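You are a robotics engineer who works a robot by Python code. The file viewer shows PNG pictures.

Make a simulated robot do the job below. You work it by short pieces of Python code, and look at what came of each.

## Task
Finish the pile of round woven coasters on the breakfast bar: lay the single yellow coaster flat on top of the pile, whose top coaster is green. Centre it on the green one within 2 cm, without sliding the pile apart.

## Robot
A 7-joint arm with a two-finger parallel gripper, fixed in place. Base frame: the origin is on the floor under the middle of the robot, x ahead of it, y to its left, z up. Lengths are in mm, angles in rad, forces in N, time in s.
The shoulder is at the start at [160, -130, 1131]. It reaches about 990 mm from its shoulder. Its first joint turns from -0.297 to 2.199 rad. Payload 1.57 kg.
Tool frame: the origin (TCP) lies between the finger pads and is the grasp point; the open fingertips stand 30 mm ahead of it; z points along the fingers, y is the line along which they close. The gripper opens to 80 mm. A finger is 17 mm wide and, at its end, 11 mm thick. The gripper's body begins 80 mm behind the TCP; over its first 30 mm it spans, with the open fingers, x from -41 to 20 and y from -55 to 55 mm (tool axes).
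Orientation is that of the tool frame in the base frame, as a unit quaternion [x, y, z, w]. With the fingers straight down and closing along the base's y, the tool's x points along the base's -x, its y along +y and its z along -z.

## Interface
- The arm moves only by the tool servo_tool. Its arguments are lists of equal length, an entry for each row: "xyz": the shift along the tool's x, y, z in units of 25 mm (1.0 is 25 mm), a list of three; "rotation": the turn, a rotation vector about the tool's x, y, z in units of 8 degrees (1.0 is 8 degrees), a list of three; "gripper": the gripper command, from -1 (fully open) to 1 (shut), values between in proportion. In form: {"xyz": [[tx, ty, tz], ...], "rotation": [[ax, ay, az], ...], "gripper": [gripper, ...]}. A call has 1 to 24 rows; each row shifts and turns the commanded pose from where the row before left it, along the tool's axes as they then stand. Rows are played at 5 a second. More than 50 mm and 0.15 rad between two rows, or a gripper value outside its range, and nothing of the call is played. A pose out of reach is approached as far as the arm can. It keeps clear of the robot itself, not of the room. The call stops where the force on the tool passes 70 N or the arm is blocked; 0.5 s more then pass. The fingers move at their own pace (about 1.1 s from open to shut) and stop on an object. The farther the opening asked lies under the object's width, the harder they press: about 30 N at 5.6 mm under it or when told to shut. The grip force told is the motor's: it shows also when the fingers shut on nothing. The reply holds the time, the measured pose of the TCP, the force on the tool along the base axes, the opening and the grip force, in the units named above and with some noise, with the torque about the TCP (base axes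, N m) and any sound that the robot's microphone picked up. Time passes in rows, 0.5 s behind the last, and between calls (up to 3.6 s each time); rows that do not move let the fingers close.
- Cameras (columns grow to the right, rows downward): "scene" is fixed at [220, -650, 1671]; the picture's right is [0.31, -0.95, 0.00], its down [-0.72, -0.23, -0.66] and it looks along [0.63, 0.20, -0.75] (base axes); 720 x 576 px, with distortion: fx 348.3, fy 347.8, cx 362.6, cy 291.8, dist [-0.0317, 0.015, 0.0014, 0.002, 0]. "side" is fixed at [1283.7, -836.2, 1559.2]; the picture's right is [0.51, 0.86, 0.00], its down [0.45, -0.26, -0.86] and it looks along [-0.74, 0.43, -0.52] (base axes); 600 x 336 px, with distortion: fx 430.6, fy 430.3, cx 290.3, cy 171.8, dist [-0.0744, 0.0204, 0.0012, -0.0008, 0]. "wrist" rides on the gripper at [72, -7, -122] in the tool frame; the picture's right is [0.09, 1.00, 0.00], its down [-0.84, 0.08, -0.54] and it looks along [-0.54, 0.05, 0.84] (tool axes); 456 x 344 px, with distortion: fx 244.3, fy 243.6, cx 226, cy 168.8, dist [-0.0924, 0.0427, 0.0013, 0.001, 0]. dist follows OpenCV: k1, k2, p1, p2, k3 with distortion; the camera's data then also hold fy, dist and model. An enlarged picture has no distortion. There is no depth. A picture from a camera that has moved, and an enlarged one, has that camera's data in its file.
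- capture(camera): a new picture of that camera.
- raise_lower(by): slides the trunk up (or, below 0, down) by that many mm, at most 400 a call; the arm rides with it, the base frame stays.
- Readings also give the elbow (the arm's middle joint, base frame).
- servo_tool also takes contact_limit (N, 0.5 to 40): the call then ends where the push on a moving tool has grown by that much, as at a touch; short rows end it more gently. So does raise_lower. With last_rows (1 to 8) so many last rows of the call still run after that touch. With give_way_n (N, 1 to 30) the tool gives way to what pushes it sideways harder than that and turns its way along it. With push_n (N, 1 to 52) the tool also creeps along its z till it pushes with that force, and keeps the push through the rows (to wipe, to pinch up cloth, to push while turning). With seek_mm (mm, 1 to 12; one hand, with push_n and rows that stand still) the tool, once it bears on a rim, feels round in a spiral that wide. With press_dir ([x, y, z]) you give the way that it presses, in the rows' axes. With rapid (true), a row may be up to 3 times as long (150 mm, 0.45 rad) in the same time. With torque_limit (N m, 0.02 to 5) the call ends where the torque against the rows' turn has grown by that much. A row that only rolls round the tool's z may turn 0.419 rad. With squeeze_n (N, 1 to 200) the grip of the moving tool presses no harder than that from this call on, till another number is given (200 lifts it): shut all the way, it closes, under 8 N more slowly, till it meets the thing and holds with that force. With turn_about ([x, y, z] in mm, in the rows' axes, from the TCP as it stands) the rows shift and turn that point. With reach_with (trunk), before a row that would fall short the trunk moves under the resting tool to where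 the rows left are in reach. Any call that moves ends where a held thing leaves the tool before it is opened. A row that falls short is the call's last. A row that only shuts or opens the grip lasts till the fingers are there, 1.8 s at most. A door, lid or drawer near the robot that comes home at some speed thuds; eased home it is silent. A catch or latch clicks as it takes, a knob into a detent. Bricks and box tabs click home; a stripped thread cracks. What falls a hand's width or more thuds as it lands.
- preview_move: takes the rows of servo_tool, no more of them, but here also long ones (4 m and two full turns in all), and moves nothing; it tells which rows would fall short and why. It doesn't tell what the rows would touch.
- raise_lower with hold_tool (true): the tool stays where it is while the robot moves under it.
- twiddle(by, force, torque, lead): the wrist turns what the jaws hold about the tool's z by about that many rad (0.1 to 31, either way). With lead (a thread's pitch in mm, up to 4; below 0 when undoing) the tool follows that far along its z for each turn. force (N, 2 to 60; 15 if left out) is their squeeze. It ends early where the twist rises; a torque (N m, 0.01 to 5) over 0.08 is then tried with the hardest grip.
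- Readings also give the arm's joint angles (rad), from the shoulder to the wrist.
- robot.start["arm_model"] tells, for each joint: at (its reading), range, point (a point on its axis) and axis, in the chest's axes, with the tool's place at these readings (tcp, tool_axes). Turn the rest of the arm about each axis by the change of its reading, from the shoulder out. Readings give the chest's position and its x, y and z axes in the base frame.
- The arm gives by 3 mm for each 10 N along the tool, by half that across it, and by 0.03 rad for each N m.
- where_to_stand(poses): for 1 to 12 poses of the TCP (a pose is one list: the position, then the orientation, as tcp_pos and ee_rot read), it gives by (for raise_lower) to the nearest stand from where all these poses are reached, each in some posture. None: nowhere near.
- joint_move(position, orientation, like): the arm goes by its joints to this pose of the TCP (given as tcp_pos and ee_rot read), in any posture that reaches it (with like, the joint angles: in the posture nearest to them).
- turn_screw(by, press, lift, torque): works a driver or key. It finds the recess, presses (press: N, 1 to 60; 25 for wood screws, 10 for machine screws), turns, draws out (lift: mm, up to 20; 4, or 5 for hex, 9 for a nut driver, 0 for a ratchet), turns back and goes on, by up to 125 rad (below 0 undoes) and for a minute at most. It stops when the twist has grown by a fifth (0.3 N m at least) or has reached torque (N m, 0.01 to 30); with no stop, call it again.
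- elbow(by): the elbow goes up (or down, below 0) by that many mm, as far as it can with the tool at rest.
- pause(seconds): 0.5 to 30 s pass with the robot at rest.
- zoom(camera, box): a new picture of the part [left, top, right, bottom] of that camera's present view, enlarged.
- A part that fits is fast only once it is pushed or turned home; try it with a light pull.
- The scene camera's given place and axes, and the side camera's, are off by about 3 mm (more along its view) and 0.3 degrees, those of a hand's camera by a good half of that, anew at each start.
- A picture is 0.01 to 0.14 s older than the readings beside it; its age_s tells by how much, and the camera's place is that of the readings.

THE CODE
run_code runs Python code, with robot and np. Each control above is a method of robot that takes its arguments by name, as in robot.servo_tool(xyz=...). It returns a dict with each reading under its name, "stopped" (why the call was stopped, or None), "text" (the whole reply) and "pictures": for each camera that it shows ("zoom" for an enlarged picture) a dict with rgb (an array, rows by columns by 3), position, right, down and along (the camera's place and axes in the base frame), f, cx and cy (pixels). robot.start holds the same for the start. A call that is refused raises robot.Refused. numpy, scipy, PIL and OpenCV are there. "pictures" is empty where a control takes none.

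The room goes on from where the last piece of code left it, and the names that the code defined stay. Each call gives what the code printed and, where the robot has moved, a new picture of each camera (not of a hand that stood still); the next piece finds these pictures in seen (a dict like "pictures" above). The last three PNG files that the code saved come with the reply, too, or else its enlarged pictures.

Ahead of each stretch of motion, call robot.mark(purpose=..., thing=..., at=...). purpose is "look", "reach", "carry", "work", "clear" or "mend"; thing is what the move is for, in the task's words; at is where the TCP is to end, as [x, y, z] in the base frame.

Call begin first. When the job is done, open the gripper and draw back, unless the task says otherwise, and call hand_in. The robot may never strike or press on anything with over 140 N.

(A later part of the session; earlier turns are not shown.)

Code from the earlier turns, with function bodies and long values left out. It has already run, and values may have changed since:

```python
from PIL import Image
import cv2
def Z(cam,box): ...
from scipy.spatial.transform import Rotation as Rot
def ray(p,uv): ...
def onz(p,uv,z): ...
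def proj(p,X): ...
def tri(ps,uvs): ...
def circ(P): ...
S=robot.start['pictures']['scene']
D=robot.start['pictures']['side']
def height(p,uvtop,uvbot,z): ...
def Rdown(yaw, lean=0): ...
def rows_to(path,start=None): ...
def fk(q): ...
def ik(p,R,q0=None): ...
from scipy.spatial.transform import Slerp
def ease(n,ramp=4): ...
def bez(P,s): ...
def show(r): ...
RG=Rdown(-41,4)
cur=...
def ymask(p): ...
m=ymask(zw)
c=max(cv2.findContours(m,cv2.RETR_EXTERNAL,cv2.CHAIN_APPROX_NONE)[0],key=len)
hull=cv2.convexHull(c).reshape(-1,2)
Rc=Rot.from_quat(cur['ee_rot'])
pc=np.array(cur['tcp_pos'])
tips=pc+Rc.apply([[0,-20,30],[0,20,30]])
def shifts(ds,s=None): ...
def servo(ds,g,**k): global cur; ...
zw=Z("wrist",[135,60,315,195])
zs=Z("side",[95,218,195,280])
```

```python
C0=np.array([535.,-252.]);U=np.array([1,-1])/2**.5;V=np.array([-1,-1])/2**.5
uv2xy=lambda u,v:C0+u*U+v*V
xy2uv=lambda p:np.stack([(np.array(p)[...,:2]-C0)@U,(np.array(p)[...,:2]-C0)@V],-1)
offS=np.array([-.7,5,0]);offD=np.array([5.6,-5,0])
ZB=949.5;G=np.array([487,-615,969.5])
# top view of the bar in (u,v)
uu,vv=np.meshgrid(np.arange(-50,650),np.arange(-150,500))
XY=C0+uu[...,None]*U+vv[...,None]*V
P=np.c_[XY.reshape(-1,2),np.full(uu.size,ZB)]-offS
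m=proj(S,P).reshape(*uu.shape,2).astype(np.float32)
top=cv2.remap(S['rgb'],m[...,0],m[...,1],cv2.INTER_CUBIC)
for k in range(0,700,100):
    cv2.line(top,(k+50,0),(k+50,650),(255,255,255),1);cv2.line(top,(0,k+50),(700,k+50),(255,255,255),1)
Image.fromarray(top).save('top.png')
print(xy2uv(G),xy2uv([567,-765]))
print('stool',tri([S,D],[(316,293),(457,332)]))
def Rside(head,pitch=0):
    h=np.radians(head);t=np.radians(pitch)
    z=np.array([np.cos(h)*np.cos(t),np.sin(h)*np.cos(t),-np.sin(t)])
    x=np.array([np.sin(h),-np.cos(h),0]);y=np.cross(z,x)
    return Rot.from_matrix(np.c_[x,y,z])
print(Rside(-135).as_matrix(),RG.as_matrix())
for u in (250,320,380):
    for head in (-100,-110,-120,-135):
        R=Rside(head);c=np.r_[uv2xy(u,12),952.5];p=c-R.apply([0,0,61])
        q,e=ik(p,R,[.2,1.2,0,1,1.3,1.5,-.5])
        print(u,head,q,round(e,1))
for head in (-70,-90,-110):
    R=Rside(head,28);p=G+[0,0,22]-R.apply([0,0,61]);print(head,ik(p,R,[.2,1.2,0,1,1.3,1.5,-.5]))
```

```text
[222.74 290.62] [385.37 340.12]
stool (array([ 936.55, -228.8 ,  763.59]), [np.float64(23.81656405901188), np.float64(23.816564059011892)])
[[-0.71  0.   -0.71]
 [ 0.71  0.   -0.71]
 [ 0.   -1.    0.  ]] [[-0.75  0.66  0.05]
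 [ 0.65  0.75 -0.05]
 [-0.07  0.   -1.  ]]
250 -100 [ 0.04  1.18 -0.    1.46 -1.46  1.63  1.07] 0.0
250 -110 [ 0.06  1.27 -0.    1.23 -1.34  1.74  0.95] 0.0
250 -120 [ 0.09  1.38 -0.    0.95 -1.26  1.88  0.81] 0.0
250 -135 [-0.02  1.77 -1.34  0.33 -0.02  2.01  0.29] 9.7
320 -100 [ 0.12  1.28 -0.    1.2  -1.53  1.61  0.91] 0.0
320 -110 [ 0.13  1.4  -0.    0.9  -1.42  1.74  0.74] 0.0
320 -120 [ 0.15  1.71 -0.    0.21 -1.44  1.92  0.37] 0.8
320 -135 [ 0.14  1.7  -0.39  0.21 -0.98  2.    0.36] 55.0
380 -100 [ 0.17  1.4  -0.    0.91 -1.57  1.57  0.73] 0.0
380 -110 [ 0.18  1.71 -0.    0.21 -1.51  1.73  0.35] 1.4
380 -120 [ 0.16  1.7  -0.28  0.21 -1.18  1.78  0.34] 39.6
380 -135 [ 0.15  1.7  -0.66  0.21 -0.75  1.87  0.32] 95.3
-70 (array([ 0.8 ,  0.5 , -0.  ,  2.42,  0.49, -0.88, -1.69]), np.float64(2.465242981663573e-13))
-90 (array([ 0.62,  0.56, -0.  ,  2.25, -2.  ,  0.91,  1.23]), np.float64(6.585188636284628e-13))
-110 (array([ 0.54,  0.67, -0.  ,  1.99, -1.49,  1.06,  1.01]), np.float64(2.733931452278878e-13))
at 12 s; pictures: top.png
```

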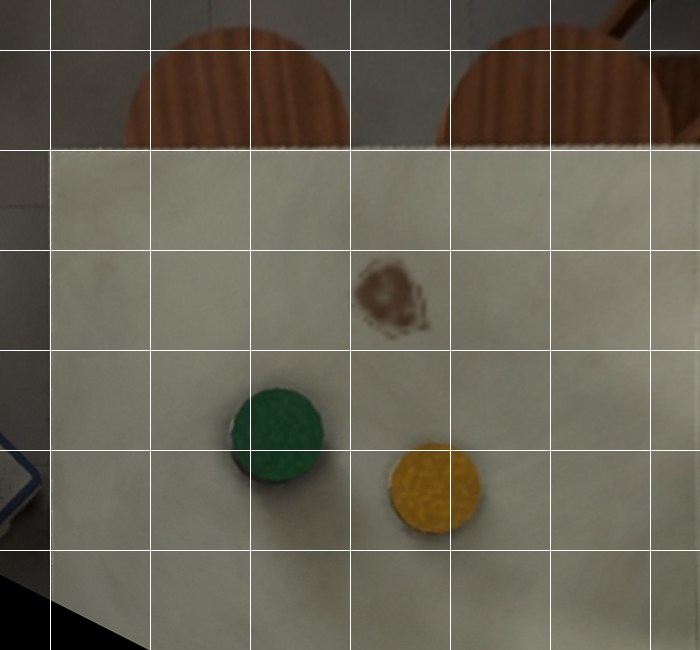

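```python
CT=np.array([7,0,30.])
def pose(s=None):
    s=s or cur;return np.array(s['tcp_pos'],float),Rot.from_quat(s['ee_rot'])
def yellow_wrist(z=954.3,box=[135,45,315,180]):
    zw=Z("wrist",box);m=ymask(zw)
    c=np.vstack([k for k in cv2.findContours(m,cv2.RETR_EXTERNAL,cv2.CHAIN_APPROX_NONE)[0] if len(k)>80])
    return circ(onz(zw,cv2.convexHull(c).reshape(-1,2),z))
p,R=pose();c0=p+R.apply(CT);yc=yellow_wrist();print(c0,yc,xy2uv(c0),xy2uv(yc[0]))
ctrl=[np.r_[xy2uv(c0),0],[425,235,0],[462,110,0],[345,16,0]]
path=bez(ctrl,np.linspace(0,1,21));print(path[:,:2].round().tolist(),np.linalg.norm(np.diff(path,axis=0),axis=1).sum())
s=np.cumsum([4,8,12,12,12,8,4])/365
pp=bez(ctrl,s);way=[]
for (u,v,_),t in zip(pp,s):
    Q=R*Rot.from_euler('y',-min(6,6*t/0.4),degrees=True)
    way.append((np.r_[uv2xy(u,v),c0[2]]-Q.apply(CT),Q))
print(way[-1][1].apply([0,0,1]))
xyz,rot=rows_to(way)
robot.mark(purpose="work",thing="yellow coaster",at=[770,-508,985])
cur=robot.servo_tool(xyz=xyz,rotation=rot,gripper=[1]*len(xyz),push_n=6);show(cur)
p,R=pose();c1=p+R.apply(CT);yc=yellow_wrist();print(c1,yc,xy2uv(c1),xy2uv(yc[0]))
```

```text
[ 563.39 -760.34  954.37] (array([ 564.57, -765.5 ,   44.57]), np.float64(0.267004951830406)) [379.53 339.38] [384.01 342.19]
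[[380.0, 339.0], [386.0, 323.0], [393.0, 307.0], [399.0, 290.0], [405.0, 273.0], [410.0, 256.0], [415.0, 239.0], [418.0, 222.0], [421.0, 204.0], [423.0, 186.0], [423.0, 169.0], [422.0, 151.0], [420.0, 133.0], [415.0, 116.0], [410.0, 99.0], [402.0, 83.0], [393.0, 68.0], [383.0, 54.0], [371.0, 40.0], [358.0, 28.0], [345.0, 16.0]] 355.11287566595706
[ 0.09 -0.08 -0.99]
{'stopped': None, 'time_s': 13.5, 'tcp_pos': [617.9, -738.9, 986.2], 'ee_rot': [0.351, 0.935, -0.017, 0.051], 'force': [-2.5, -1.6, 6.3], 'ft_torque': [-0.03, 0.15, 0.01], 'opening': 0.0, 'grip_force': 23.2}
[ 615.16 -736.35  955.62] (array([ 596.52, -751.53,   44.22]), np.float64(0.26155378326020734)) [399.17 285.8 ] [396.72 309.72]
at 14 s; pictures: scene, wrist, side, 043_zoom.png, 045_zoom.png
```

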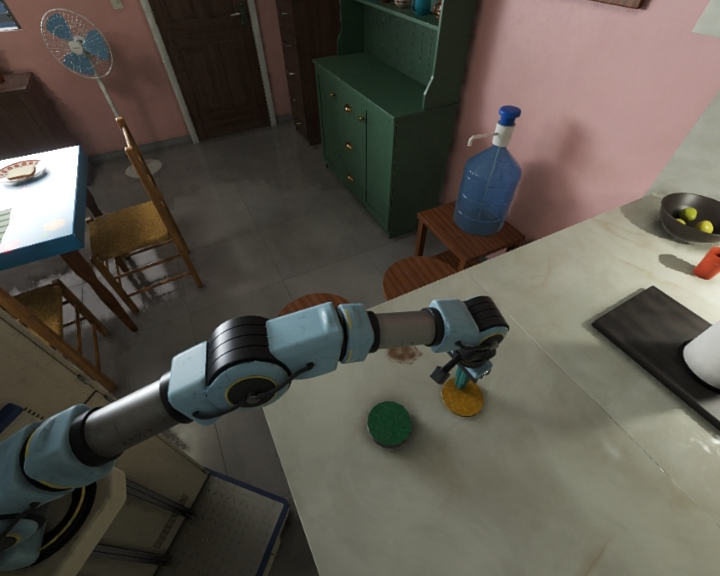

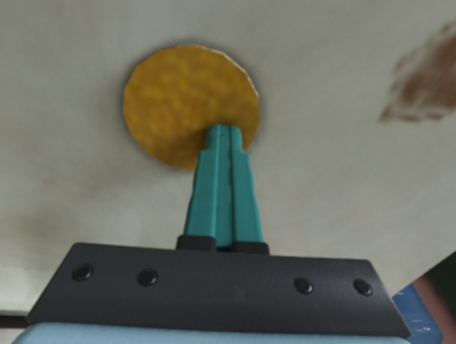

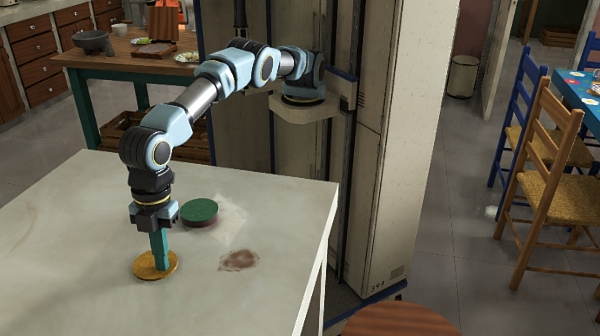

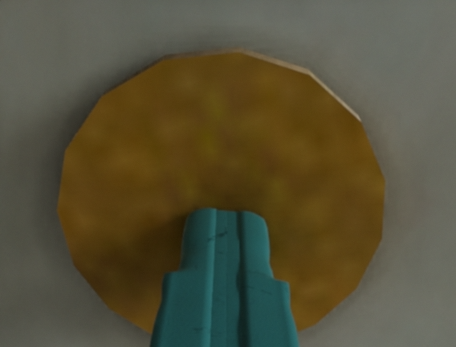

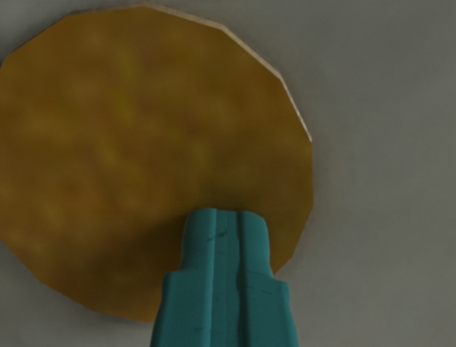

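```python
yc=yellow_wrist(box=[105,30,315,188]);print(yc,xy2uv(yc[0]))
d=np.r_[0.3*U-0.954*V,0]
servo([d*k for k in (0,0,3,6,7,6,3)],1,push_n=13)
p,R=pose();c1=p+R.apply(CT);yc=yellow_wrist(box=[95,30,305,188]);print(c1,yc,xy2uv(c1),xy2uv(yc[0]))
```

```text
(array([ 596.5 , -751.53,   44.16]), np.float64(0.2592234248787402)) [396.7  309.73]
time_s: 15.2
tcp_pos: [639.4, -728.8, 985.3]
ee_rot: [0.351, 0.935, -0.019, 0.05]
force: [-5.8, -2.4, 12.5]
ft_torque: [-0.04, 0.23, 0.0]
opening: 0.0
grip_force: 23.8
 None
[ 636.56 -726.34  954.72] (array([ 618.  , -742.54,   44.39]), np.float64(0.2609900701619792)) [407.22 263.59] [405.55 288.18]
at 15 s; pictures: scene, wrist, side, 047_zoom.png, 049_zoom.png
```

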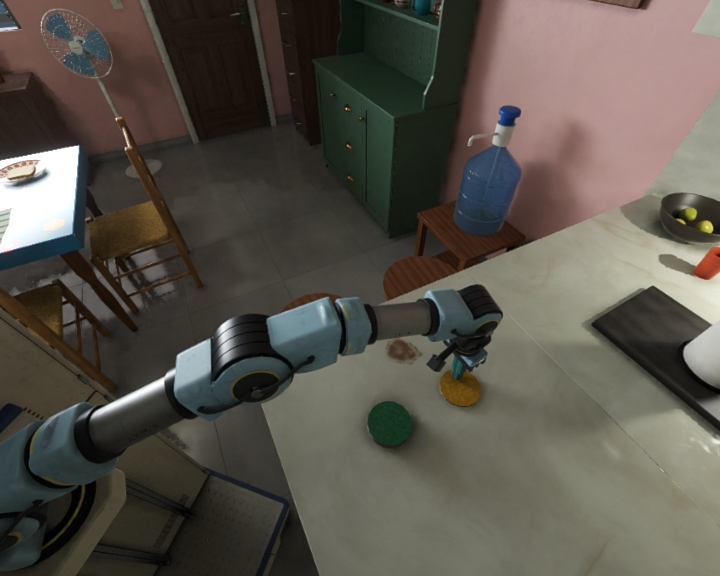

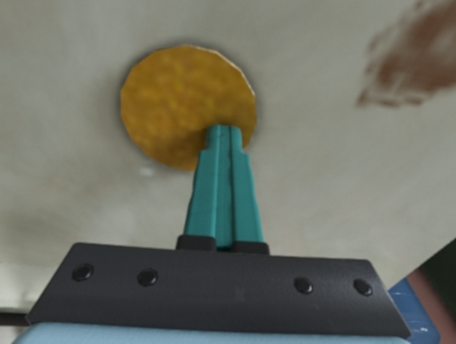

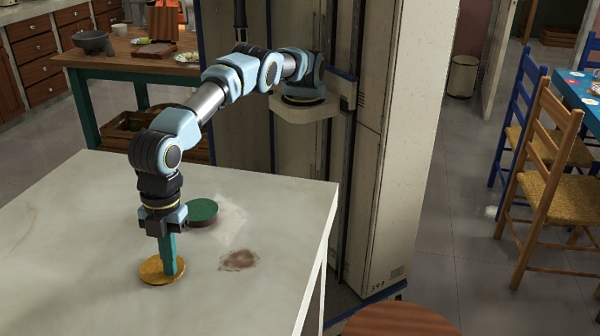

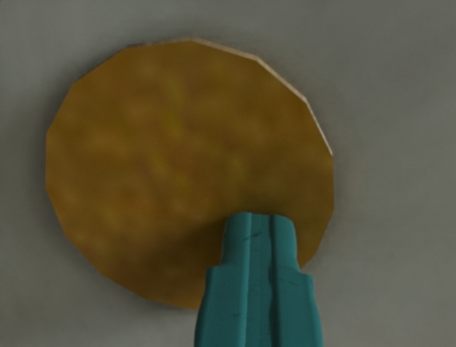

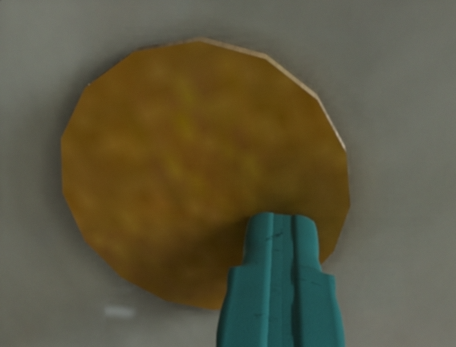

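```python
U3=np.r_[U,0];V3=np.r_[V,0];Z3=np.array([0,0,1.])
robot.mark(purpose="mend",thing="yellow coaster",at=(pose()[0]+38*V3).tolist())
servo([5*Z3,8*V3+4*Z3,14*V3-1*U3,12*V3-2*Z3-1*U3,4*V3-3*Z3],1)
p,R=pose();c0=p+R.apply(CT);yc=yellow_wrist(box=[135,30,345,188]);print(c0,yc,xy2uv(c0),xy2uv(yc[0]))
def lean_of(R): return np.degrees(np.arccos(-R.apply([0,0,1])[2]))
def drag(uvs,leans,ycuv,still=0,push=13):
    global cur
    p,R=pose();c0=p+R.apply(CT);off=xy2uv(c0)-ycuv;l0=lean_of(R)
    way=[(p,R)]*still
    for uv,l in zip(uvs,leans):
        Q=R*Rot.from_euler('y',-(l-l0),degrees=True)
        way.append((np.r_[uv2xy(*(uv[:2]+off)),c0[2]]-Q.apply(CT),Q))
    xyz,rot=rows_to(way)
    cur=robot.servo_tool(xyz=xyz,rotation=rot,gripper=[1]*len(xyz),push_n=push);show(cur)
ycuv=xy2uv(yc[0])
if 5<xy2uv(c0)[1]-ycuv[1]<25:
    ctrl=[np.r_[ycuv,0],[432,205,0],[455,105,0],[345,15,0]]
    Lp=np.linalg.norm(np.diff(bez(ctrl,np.linspace(0,1,50)),axis=0),axis=1).sum()
    st=np.cumsum([3,6]+[8]*12+[6,3]);pp=bez(ctrl,st/Lp);print(Lp,pp[-1])
    robot.mark(purpose="work",thing="yellow coaster",at=[762,-520,985])
    drag(pp,np.interp(st,[0,st[-1]],[lean_of(R),9]),ycuv,still=3)
    p,R=pose();c1=p+R.apply(CT);yc=yellow_wrist(box=[115,30,325,188]);print(c1,yc,xy2uv(c1),xy2uv(yc[0]))
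```

```text
time_s: 16.6
tcp_pos: [612.4, -753.3, 985.9]
ee_rot: [0.352, 0.935, -0.016, 0.051]
force: [0.3, 1.8, 5.3]
ft_torque: [0.09, -0.02, -0.01]
opening: 0.0
grip_force: 23.5
 None
[ 609.69 -750.68  955.33] (array([ 616.02, -744.23,   44.19]), np.float64(0.2499819835695955)) [405.43 299.81] [405.35 290.77]
304.8929962118955 [427.38 179.32   0.  ]
{'stopped': None, 'time_s': 21.1, 'tcp_pos': [702.7, -690.5, 985.1], 'ee_rot': [0.351, 0.933, -0.031, 0.075], 'force': [-5.4, -2.9, 12.2], 'ft_torque': [-0.04, 0.21, -0.01], 'opening': 0.0, 'grip_force': 23.4}
[ 701.05 -689.26  954.36] (array([ 698.44, -689.21,   44.19]), np.float64(0.27272478365383646)) [426.61 191.78] [424.72 193.59]
at 21 s; pictures: scene, wrist, side, 052_zoom.png, 054_zoom.png
```

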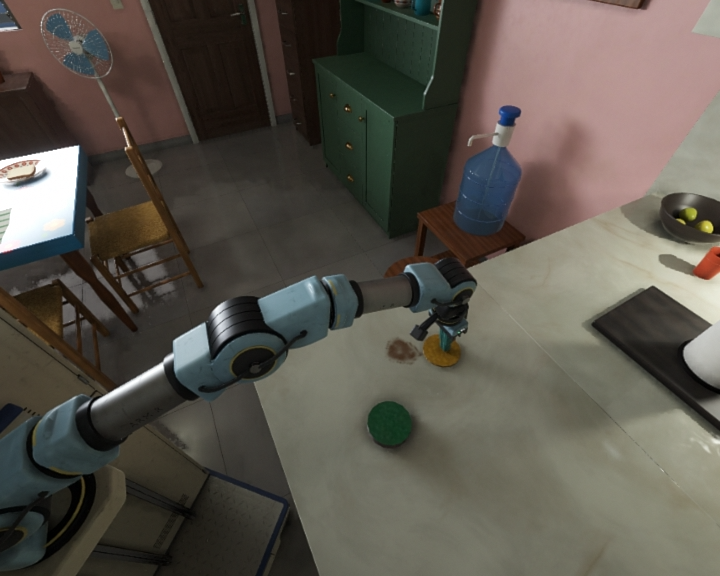

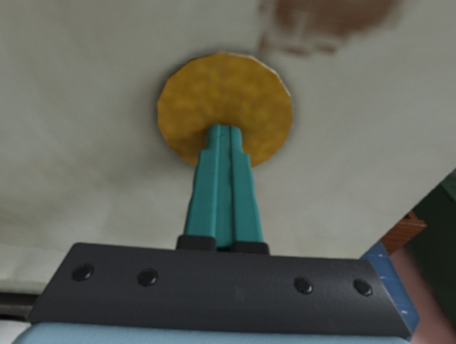

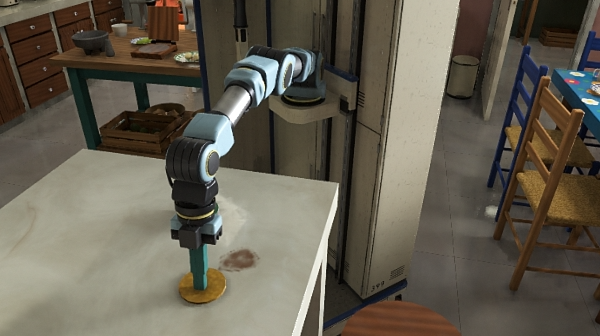

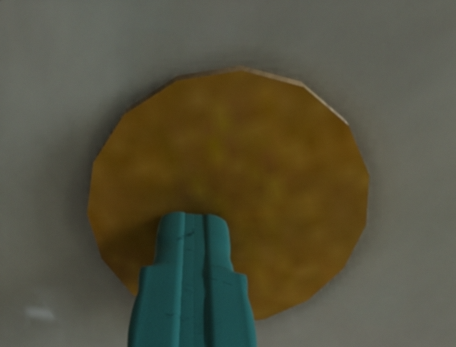

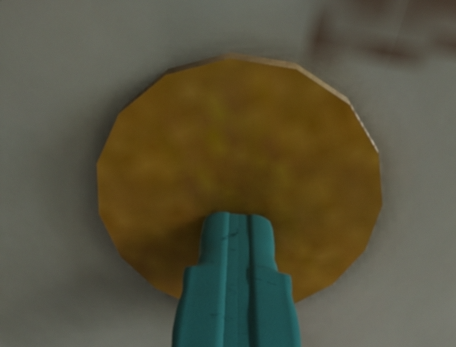

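```python
W=seen['wrist'];print(xy2uv(onz(W,[(455,171),(410,213),(365,254)],ZB)))
ycuv=xy2uv(yc[0])
ctrl=[np.r_[ycuv,0],[432,125,0],[405,70,0],[350,15,0]]
Lp=np.linalg.norm(np.diff(bez(ctrl,np.linspace(0,1,50)),axis=0),axis=1).sum()
st=np.cumsum([2,4]+[6.2]*20+[4,2]);pp=bez(ctrl,st/Lp);print(Lp,pp[-1])
drag(pp,[lean_of(pose()[1])]*24,ycuv,push=17)
p,R=pose();c1=p+R.apply(CT);yc=yellow_wrist(box=[115,30,325,188]);print(c1,yc,xy2uv(c1),xy2uv(yc[0]))
```

```text
[[438.29   0.34]
 [494.97  -0.19]
 [575.61   0.52]]
200.9475720481015 [391.66  64.7    0.  ]
{'stopped': None, 'time_s': 26.4, 'tcp_pos': [771.3, -580.5, 985.8], 'ee_rot': [0.349, 0.933, -0.035, 0.079], 'force': [-4.4, -8.4, 18.0], 'ft_torque': [-0.22, 0.19, 0.03], 'opening': 0.0, 'grip_force': 23.2}
[ 769.78 -579.59  955.04] (array([ 783.12, -581.64,   61.57]), np.float64(7.328706418970653)) [397.66  65.63] [408.54  57.64]
at 26 s; pictures: scene, wrist, side, 057_zoom.png
```

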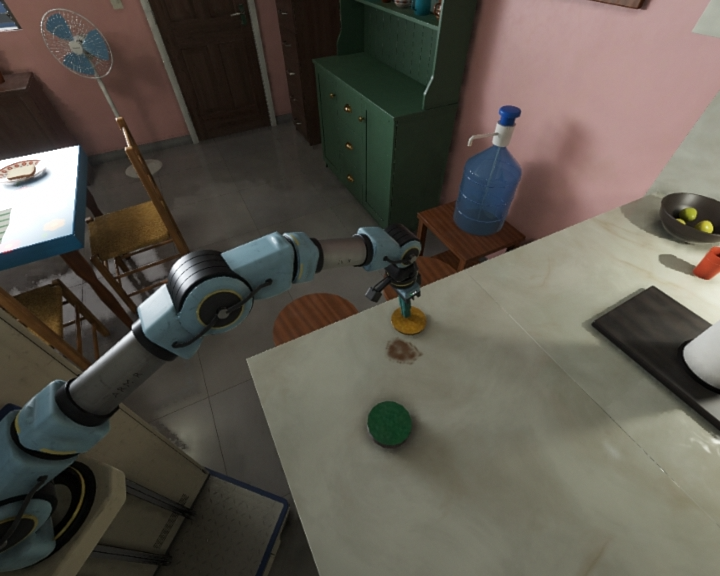

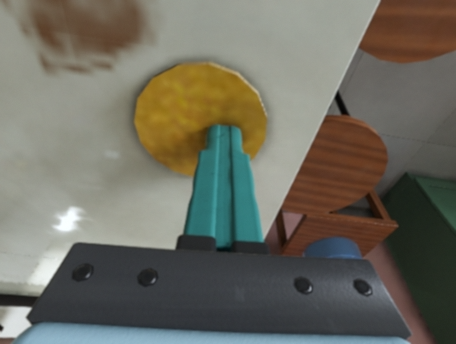

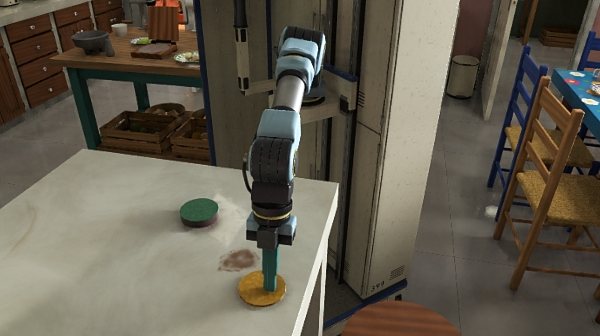

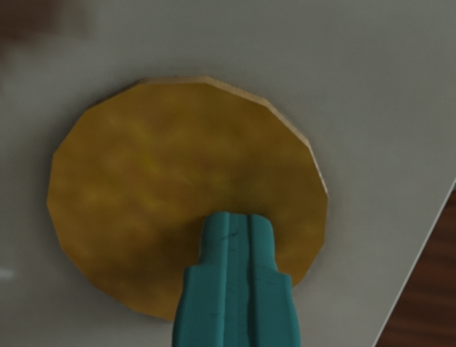

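```python
def ymask(p):
    h=cv2.cvtColor(p['rgb'],cv2.COLOR_RGB2HSV)
    m=((h[...,0]>14)&(h[...,0]<28)&(h[...,1]>175)).astype(np.uint8)
    return cv2.morphologyEx(m,cv2.MORPH_OPEN,np.ones((3,3)))
def yfit(p,z=954.3):
    c=max(cv2.findContours(ymask(p),cv2.RETR_EXTERNAL,cv2.CHAIN_APPROX_NONE)[0],key=cv2.contourArea)
    return circ(onz(p,cv2.convexHull(c).reshape(-1,2),z))
zw=Z("wrist",[115,30,365,218]);yc=yfit(zw);print(yc,xy2uv(yc[0]),xy2uv(c1))
W=seen['wrist'];print(xy2uv(onz(W,[(380,0),(326,116),(281,209)],ZB)))
zs=Z("side",[220,255,330,317])
```

```text
(array([ 762.68, -594.81,   43.95]), np.float64(0.31033235326459674)) [403.4   81.41] [397.66  65.63]
[[313.79   1.11]
 [380.67   0.07]
 [481.27  -0.7 ]]
at 26 s; pictures: 059_zoom.png, 060_zoom.png
```

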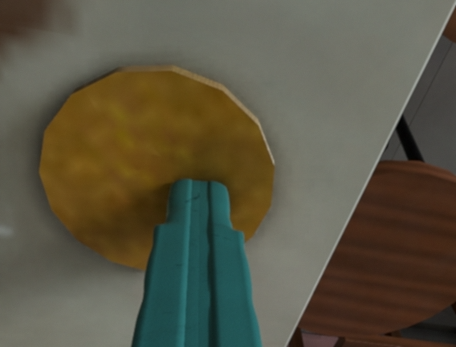

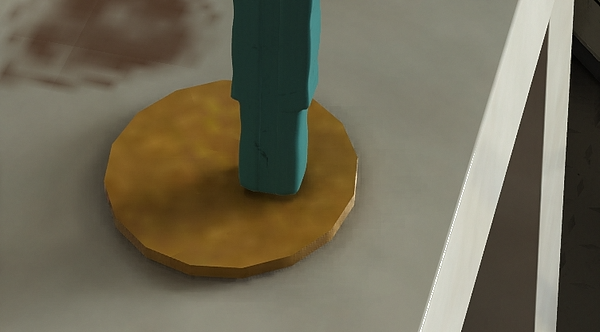

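```python
robot.mark(purpose="mend",thing="yellow coaster",at=(pose()[0]+36*V3+10*U3).tolist())
b=(39*V3+12*U3)
servo([7*Z3+.04*b,.2*b+6*Z3,.36*b,.3*b-2*Z3,.1*b-5*Z3],1)
p,R=pose();c0=p+R.apply(CT);yc=yfit(Z("wrist",[135,30,365,203]));print(c0,yc,xy2uv(c0),xy2uv(yc[0]))
ycuv=xy2uv(yc[0])
if 12<xy2uv(c0)[1]-ycuv[1]<32 and yc[1]<1:
    d=np.array([355,14])-ycuv;Lp=np.linalg.norm(d);d/=Lp
    st=ease(18,3)*(Lp*1.07+1)
    robot.mark(purpose="work",thing="yellow coaster",at=[769,-522,985])
    drag(ycuv+st[:,None]*d,[lean_of(R)]*18,ycuv,still=2,push=13)
    p,R=pose();c1=p+R.apply(CT);yc=yfit(Z("wrist",[115,30,345,203]));print(c1,yc,xy2uv(c1),xy2uv(yc[0]))
```

```text
time_s: 27.7
tcp_pos: [756.5, -609.2, 985.8]
ee_rot: [0.351, 0.933, -0.024, 0.078]
force: [1.7, 5.3, 11.4]
ft_torque: [0.16, 0.01, -0.02]
opening: 0.0
grip_force: 23.3
 None
[ 755.17 -607.63  955.06] (array([ 760.82, -594.54,   44.02]), np.float64(0.22613342107767292)) [407.15  95.78] [401.89  82.54]
{'stopped': None, 'time_s': 32.1, 'tcp_pos': [767.1, -529.3, 985.1], 'ee_rot': [0.351, 0.932, -0.032, 0.079], 'force': [-2.6, -5.5, 14.1], 'ft_torque': [-0.12, 0.14, -0.04], 'opening': 0.0, 'grip_force': 23.1}
[ 765.66 -528.21  954.35] (array([ 772.94, -524.  ,   44.42]), np.float64(0.45792624431224305)) [358.41  32.21] [360.59  24.08]
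at 32 s; pictures: scene, wrist, side, 062_zoom.png, 064_zoom.png
```

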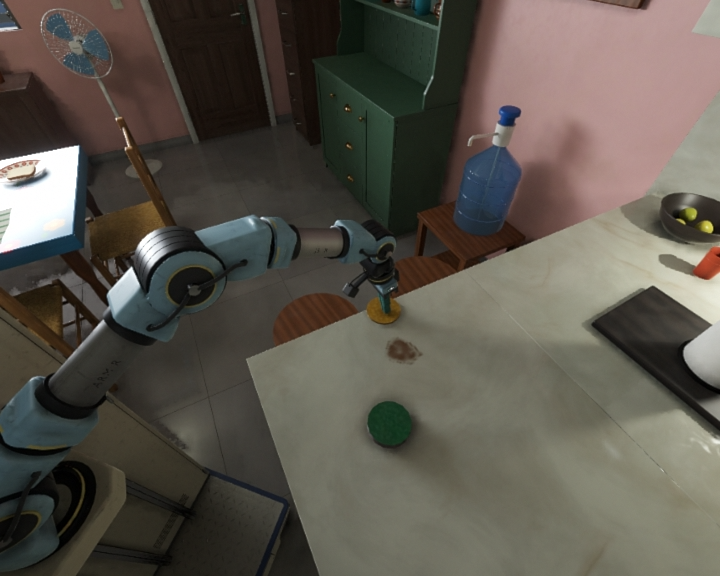

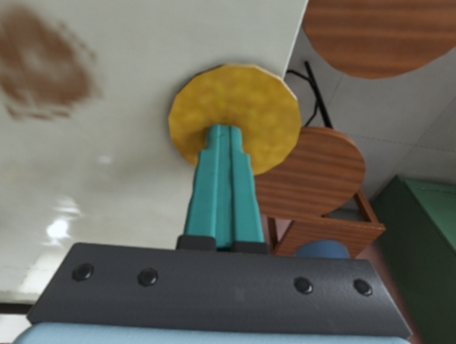

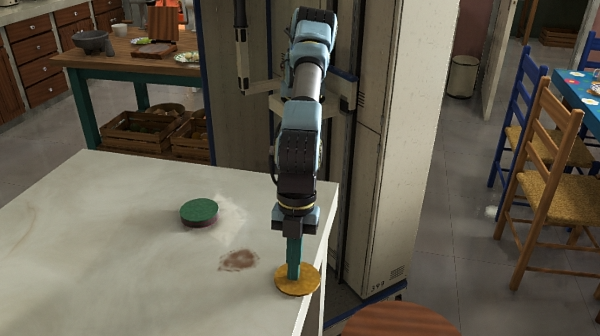

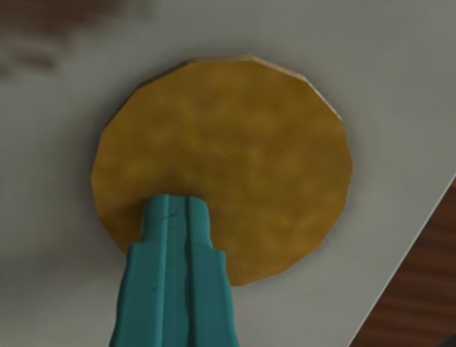

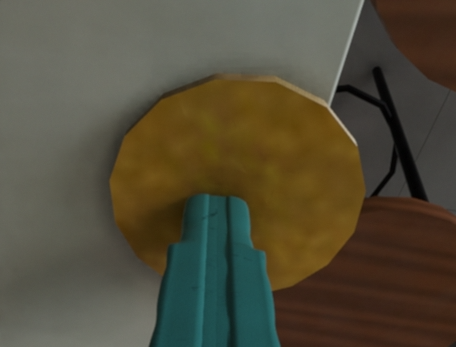

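```python
d=-V3*0.94-0.34*U3
servo([d*k for k in (2,3.5,3.5,2)],1,push_n=13)
zw=Z("wrist",[115,30,345,203])
p,R=pose();c1=p+R.apply(CT);yc=yfit(zw);print(c1,yc,xy2uv(c1),xy2uv(yc[0]))
print(cur['joint angles'],cur['elbow'])
zs=Z("side",[250,245,360,307])
```

```text
time_s: 33.3
tcp_pos: [772.9, -517.9, 985.6]
ee_rot: [0.351, 0.933, -0.031, 0.076]
force: [-4.3, -5.4, 12.6]
ft_torque: [-0.11, 0.2, 0.03]
opening: 0.0
grip_force: 24.1
 None
[ 771.3  -516.68  954.86] (array([ 777.22, -515.65,   44.1 ]), np.float64(0.36289569720605097)) [354.25  20.07] [357.7   15.15]
[0.466, 0.962, -0.182, 1.075, 0.145, 0.953, 0.087] [473.1, -295.0, 1326.3]
at 33 s; pictures: scene, wrist, side, 067_zoom.png, 068_zoom.png
```

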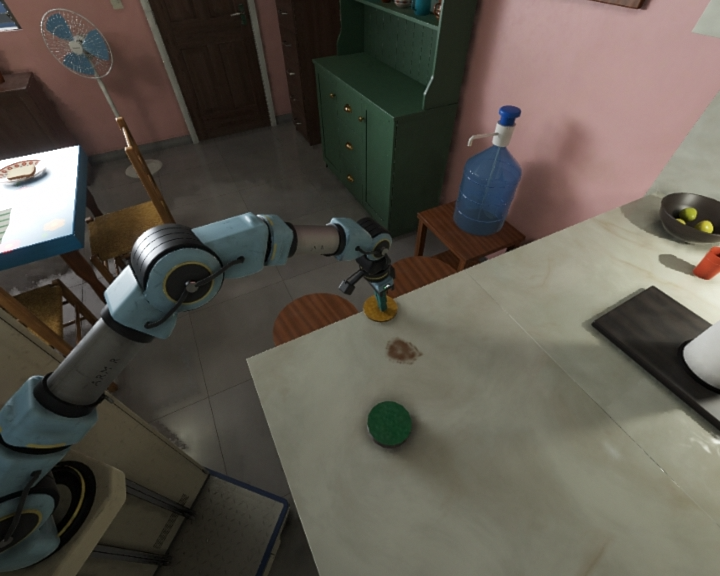

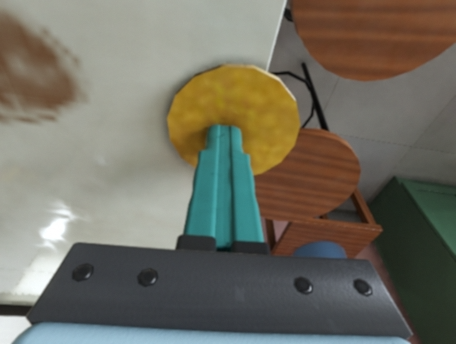

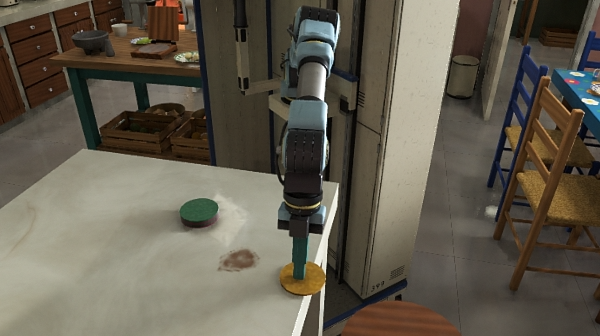

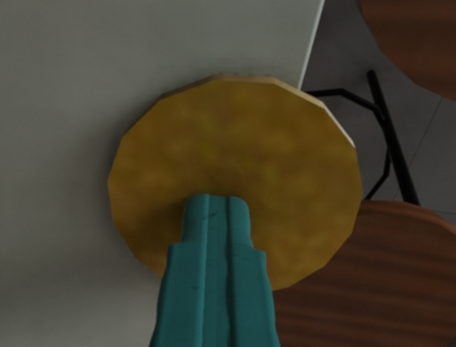

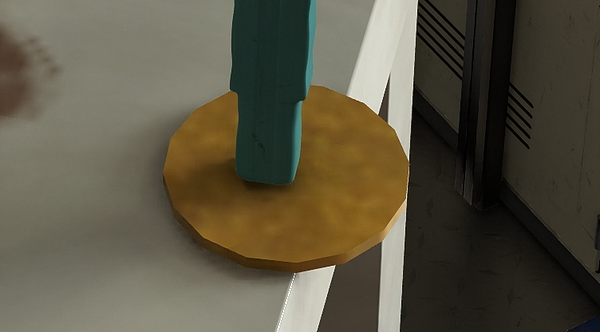

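```python
HEAD=-105;RS=Rside(HEAD);zs_=RS.apply([0,0,1]);YC=np.r_[yc[0][:2],953]
p,R=pose();pre=YC-100*zs_
way=[(p+6*Z3+1*V3,R),(p+18*Z3+1*V3,R)]
n=18;s=ease(n,3)
pts=bez([way[-1][0],way[-1][0]+28*Z3,pre+50*Z3-8*zs_,pre],s)
sl=Slerp([0,1],Rot.concatenate([R,RS]))
way+=[(q,sl(min(t,1))) for q,t in zip(pts,s)]
g=[1,1]+list(np.clip(1-1.3*(s-.2),0,1))
for (q,Q),gg in zip(way,g):
    w=20*(1-gg)+11
    F=q+Q.apply([[a,b,30] for a in(-8.5,8.5) for b in (-w,w)]+[[a,b,-80] for a in(-41,20) for b in (-55,55)])
    k=np.argmin(F[:4,2]);j,e=ik(q,Q,[.3,1.2,0,1,-.7,1.3,.5])
    print(q,'lowest tip',round(F[k,2]),'r',round(np.linalg.norm(F[:4,:2]-YC[:2],axis=1).min()),'v',round(xy2uv(F)[:,1].max()),j,round(e,1))
xyz,rot=rows_to(way);print(np.linalg.norm(rot,axis=1).max()*np.radians(8))
print(robot.preview_move(xyz=xyz,rotation=rot,gripper=g)['text'])
```

```text
[ 772.19 -518.61  991.6 ] lowest tip 961 r 8 v 77 [ 0.56  0.95  0.    1.07 -0.04  0.96  0.18] 0.0
[ 772.19 -518.61 1003.6 ] lowest tip 973 r 8 v 77 [ 0.56  0.94  0.    1.06 -0.04  0.98  0.18] 0.0
[ 772.33 -518.18 1006.48] lowest tip 975 r 7 v 75 [ 0.54  0.94  0.    1.06 -0.08  0.99  0.2 ] 0.0
[ 773.37 -514.77 1011.01] lowest tip 979 r 9 v 67 [ 0.52  0.93  0.    1.06 -0.16  1.    0.25] 0.0
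[ 775.78 -506.94 1014.  ] lowest tip 981 r 13 v 52 [ 0.48  0.93  0.    1.06 -0.27  1.02  0.33] 0.0
[ 778.36 -498.56 1014.59] lowest tip 982 r 6 v 37 [ 0.44  0.94  0.    1.07 -0.39  1.04  0.4 ] 0.0
[ 780.94 -490.19 1013.92] lowest tip 980 r 2 v 21 [ 0.39  0.95  0.    1.07 -0.5   1.07  0.46] 0.0
[ 783.49 -481.91 1012.42] lowest tip 978 r 5 v 14 [ 0.35  0.96  0.    1.07 -0.6   1.11  0.52] 0.0
[ 786.   -473.77 1010.25] lowest tip 976 r 11 v 9 [ 0.32  0.99  0.    1.06 -0.7   1.15  0.58] 0.0
[ 788.47 -465.79 1007.49] lowest tip 973 r 17 v 5 [ 0.28  1.01 -0.    1.05 -0.79  1.2   0.62] 0.0
[ 790.87 -458.01 1004.19] lowest tip 969 r 23 v 0 [ 0.25  1.05 -0.    1.04 -0.87  1.26  0.66] 0.0
[ 793.2  -450.47 1000.31] lowest tip 965 r 30 v -6 [ 0.22  1.08 -0.    1.02 -0.95  1.31  0.68] 0.0
[ 795.44 -443.24  995.83] lowest tip 960 r 37 v -11 [ 0.19  1.12 -0.    1.   -1.03  1.37  0.7 ] 0.0
[ 797.56 -436.44  990.68] lowest tip 955 r 44 v -17 [ 0.16  1.17 -0.    0.98 -1.1   1.43  0.72] 0.0
[ 799.49 -430.24  984.76] lowest tip 949 r 51 v -23 [ 0.14  1.21 -0.    0.96 -1.17  1.48  0.72] 0.0
[ 801.16 -424.93  977.97] lowest tip 943 r 57 v -29 [ 0.12  1.26 -0.    0.93 -1.25  1.54  0.73] 0.0
[ 802.42 -420.95  970.25] lowest tip 936 r 63 v -34 [ 0.11  1.32 -0.    0.9  -1.32  1.6   0.72] 0.0
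[ 803.11 -418.86  961.76] lowest tip 929 r 68 v -39 [ 0.1   1.37 -0.    0.86 -1.39  1.65  0.71] 0.0
[ 803.18 -418.73  955.91] lowest tip 924 r 70 v -40 [ 0.1   1.41 -0.    0.84 -1.44  1.68  0.7 ] 0.0
[ 803.1  -419.06  953.  ] lowest tip 922 r 71 v -41 [ 0.1   1.43 -0.    0.83 -1.47  1.69  0.69] 0.0
0.09924075058635372
every row is in reach
at 33 s; pictures: scene, wrist, side
```

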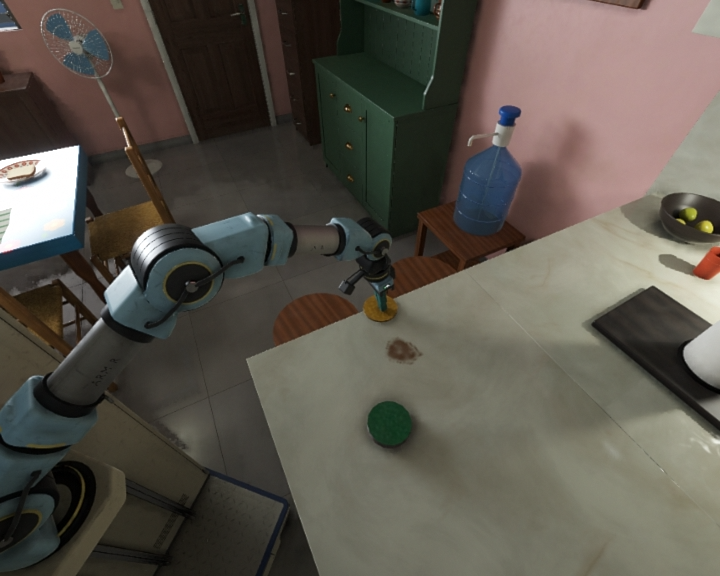

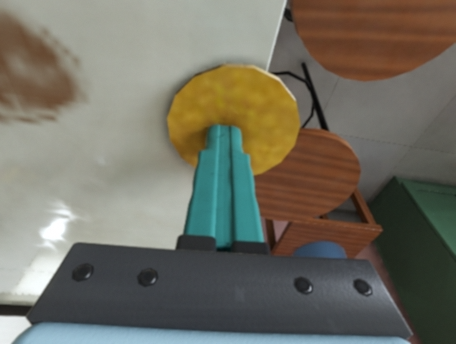

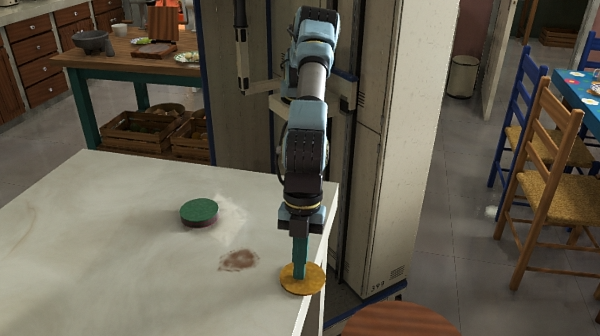

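```python
way=[(p+3*Z3+1*V3,R),(p+16*Z3+1*V3,R)]
pts=bez([way[-1][0],way[-1][0]+38*Z3-10*zs_,pre+85*Z3-22*zs_,pre],s)
way+=[(q,sl(min(t,1))) for q,t in zip(pts,s)]
cl=[]
for (q,Q),gg in zip(way,g):
    w=20*(1-gg)
    F=q+Q.apply([[a,b,c] for a in(-8.5,0,8.5) for b in (-w-11,-w,w,w+11) for c in (30,15,0)])
    dr=np.maximum(np.linalg.norm(F[:,:2]-YC[:2],axis=1)-45,0);dz=np.maximum(abs(F[:,2]-952)-2.5,0)
    cl.append(np.hypot(dr,dz).min())
print(np.array(cl))
xyz,rot=rows_to([(q+5*Z3,Q) for q,Q in way])   # the aim lies about 5 mm under the pressing tool
pv=robot.preview_move(xyz=xyz,rotation=rot,gripper=g)['text'];print(pv)
if min(cl[2:])>17 and 'every row' in pv:
    robot.mark(purpose="reach",thing="yellow coaster",at=(YC-61*zs_).tolist())
    cur=robot.servo_tool(xyz=xyz,rotation=rot,gripper=g);print(cur['text'],pre,(RS.inv()*pose()[1]).as_rotvec(degrees=True))
    zw=Z("wrist",[115,20,345,193]);zs=Z("side",[260,235,400,314]);zc=Z("scene",[325,260,425,340])
```

```text
[ 3.06 16.06 18.97 24.15 30.06 34.09 36.2  36.79 36.09 35.22 34.97 35.16
 35.24 35.34 34.54 32.88 31.54 30.11 29.95 29.95]
every row is in reach
time_s: 38.3
tcp_pos: [804.0, -415.1, 951.5]
ee_rot: [0.092, 0.704, -0.699, -0.09]
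force: [-0.5, -0.6, 0.0]
ft_torque: [-0.02, 0.03, -0.01]
opening: 38.9
grip_force: 0.1
joint angles: [-0.162, 1.52, -0.705, 0.836, -0.794, 1.414, 0.569]
elbow: [562.9, -92.8, 1120.6]
joints allow a turn about the tool's z of: [2.618, -3.665]
trunk travel left (down, up): [-706.0, 84.0]
chest position: [160.3, -0.0, 1130.4]
chest axes: [[1.0, 0.0, -0.0007], [0.0, 1.0, -0.0002], [0.0007, 0.0002, 1.0]] [ 803.1  -419.06  953.  ] [-0.42 -0.22  0.11]
at 38 s; pictures: scene, wrist, side, 074_zoom.png, 075_zoom.png, 076_zoom.png
```

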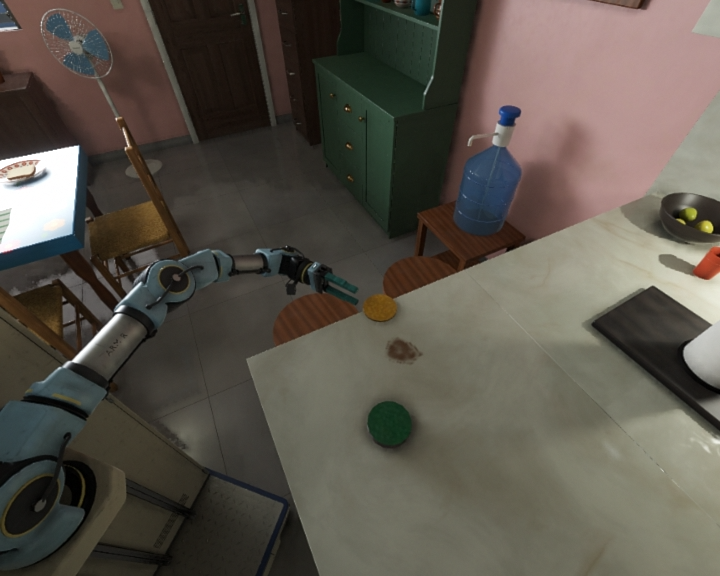

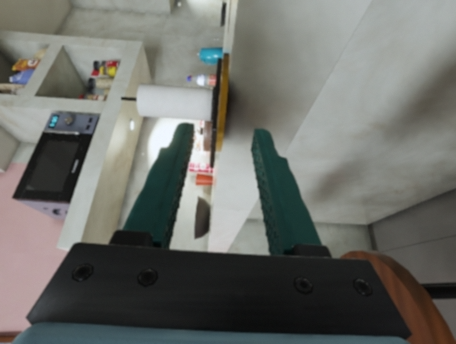

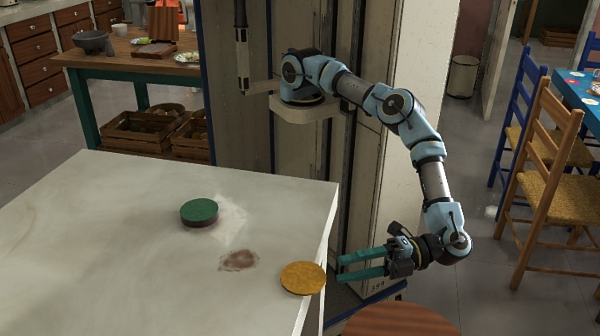

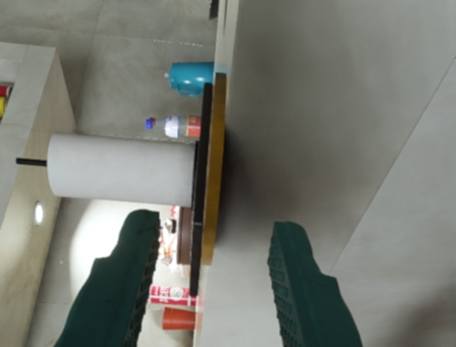

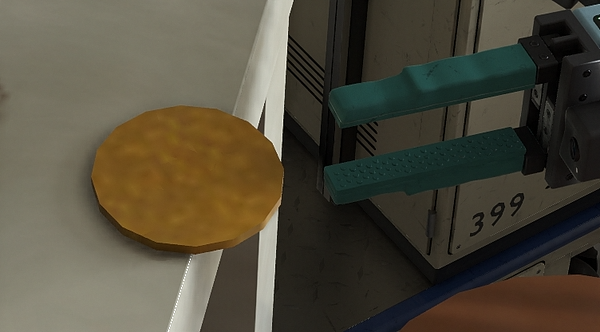

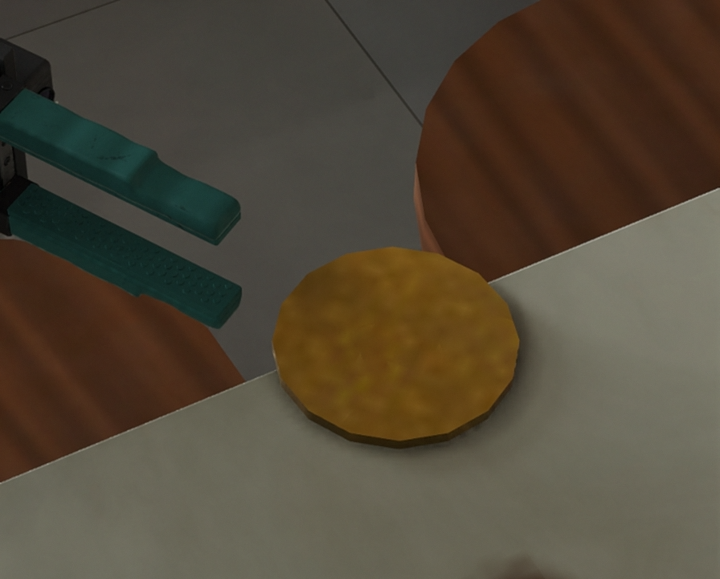

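```python
p,R=pose();w=cur['opening']/2
T=p+R.apply([[0,-w,30],[0,w,30]]);print('model tips',T)
print('proj scene',proj(zc,T-offS),'side',proj(zs,T-offD))
for cam,uvs,off in ((zc,[(230,231),(230,302)],offS),(zs,[(335,114),(328,180)],offD)):
    tp=np.array([onz(cam,uv,t[2])[0] for uv,t in zip(uvs,T)])
    y=yfit(cam,952)
    print('tips',tp+off,'coaster',y,y[0][:2]+off[:2],'in tool',R.inv().apply(np.r_[y[0][:2],952]-tp.mean(0)))
a=np.radians(np.arange(0,360,5));im=cv2.resize(zw['rgb'],None,fx=2,fy=2,interpolation=cv2.INTER_CUBIC)
for z in (949.5,954.4):
    for q in proj(zw,np.c_[YC[0]+45*np.cos(a),YC[1]+45*np.sin(a),np.full(len(a),z)]): cv2.circle(im,tuple(int(x) for x in q*2+1),1,(255,0,0),-1)
for q in proj(zw,p+R.apply([[x,y,30] for x in(-7,7) for y in (-w,w)])): cv2.circle(im,tuple(int(x) for x in q*2+1),2,(255,0,255),-1)
Image.fromarray(im).save('ov.png')
```

```text
model tips [[ 796.27 -444.24  970.73]
 [ 796.42 -443.98  931.83]]
proj scene [[235.34 234.78]
 [235.91 301.19]] side [[328.9  116.61]
 [324.94 176.33]]
tips [[ 797.37 -441.72  970.73]
 [ 795.29 -441.91  931.83]] coaster (array([ 780.5 , -516.38,   45.67]), np.float64(0.9703179724289044)) [ 779.8  -511.38] in tool [-1.77 -1.24 71.47]
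tips [[ 796.34 -440.73  970.73]
 [ 799.2  -444.16  931.83]] coaster (array([ 773.45, -507.51,   45.74]), np.float64(1.259532586638623)) [ 779.05 -512.51] in tool [ 0.21 -1.26 72.52]
at 38 s; pictures: ov.png
```

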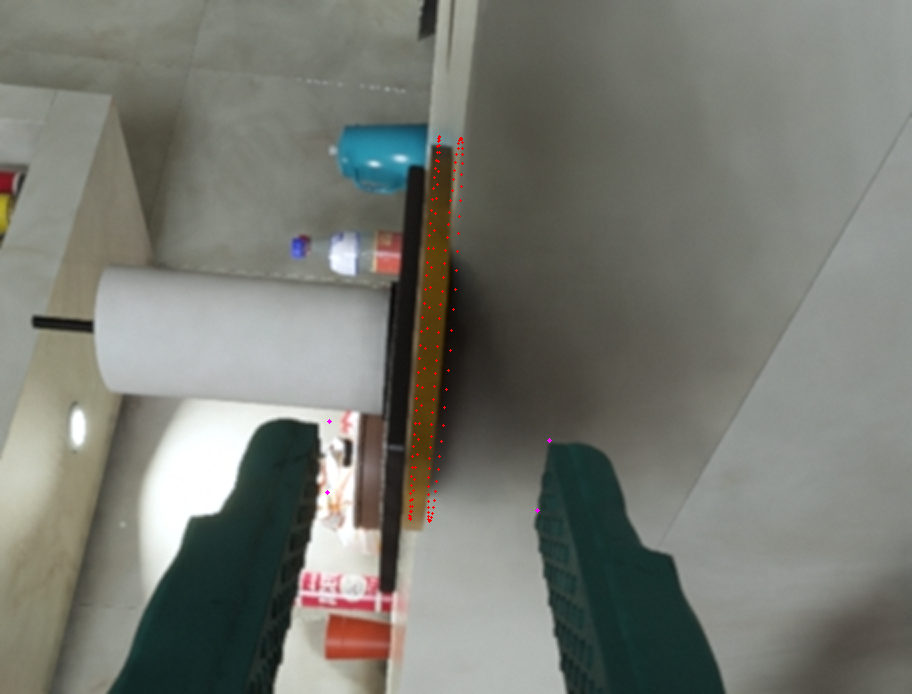

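```python
p,R=pose();goal=p+R.apply([-.8,0,42]);goal[2]=953.5
d=goal-p;e=np.diff(np.r_[0,ease(6,2)])
servo([d*k for k in e],list(np.linspace(0,0.4,6)))
err=goal-pose()[0];print('err',err)
if np.linalg.norm(err)<4:
    c=err if np.linalg.norm(err)>1.2 else np.zeros(3)
    servo([c,[0,0,0],[0,0,0],[0,0,0]],[0.6,0.8,1,1])
zw=Z("wrist",[155,60,295,166]);zs=Z("side",[260,235,400,314]);zc=Z("scene",[325,260,425,340])
```

```text
time_s: 40.0
tcp_pos: [796.1, -456.3, 951.9]
ee_rot: [0.092, 0.703, -0.699, -0.092]
force: [0.0, 0.3, -0.5]
ft_torque: [-0.02, -0.01, 0.01]
opening: 24.4
grip_force: 0.1
 None
err [-2.04  0.39  1.6 ]
time_s: 41.7
tcp_pos: [793.7, -455.9, 954.7]
ee_rot: [0.091, 0.702, -0.7, -0.093]
force: [0.5, 0.1, -0.1]
mean force: [-0.07, 0.0, -0.14]
ft_torque: [-0.01, 0.03, 0.01]
opening: 5.0
grip_force: 29.6
 None
at 42 s; pictures: scene, wrist, side, 080_zoom.png, 081_zoom.png, 082_zoom.png
```

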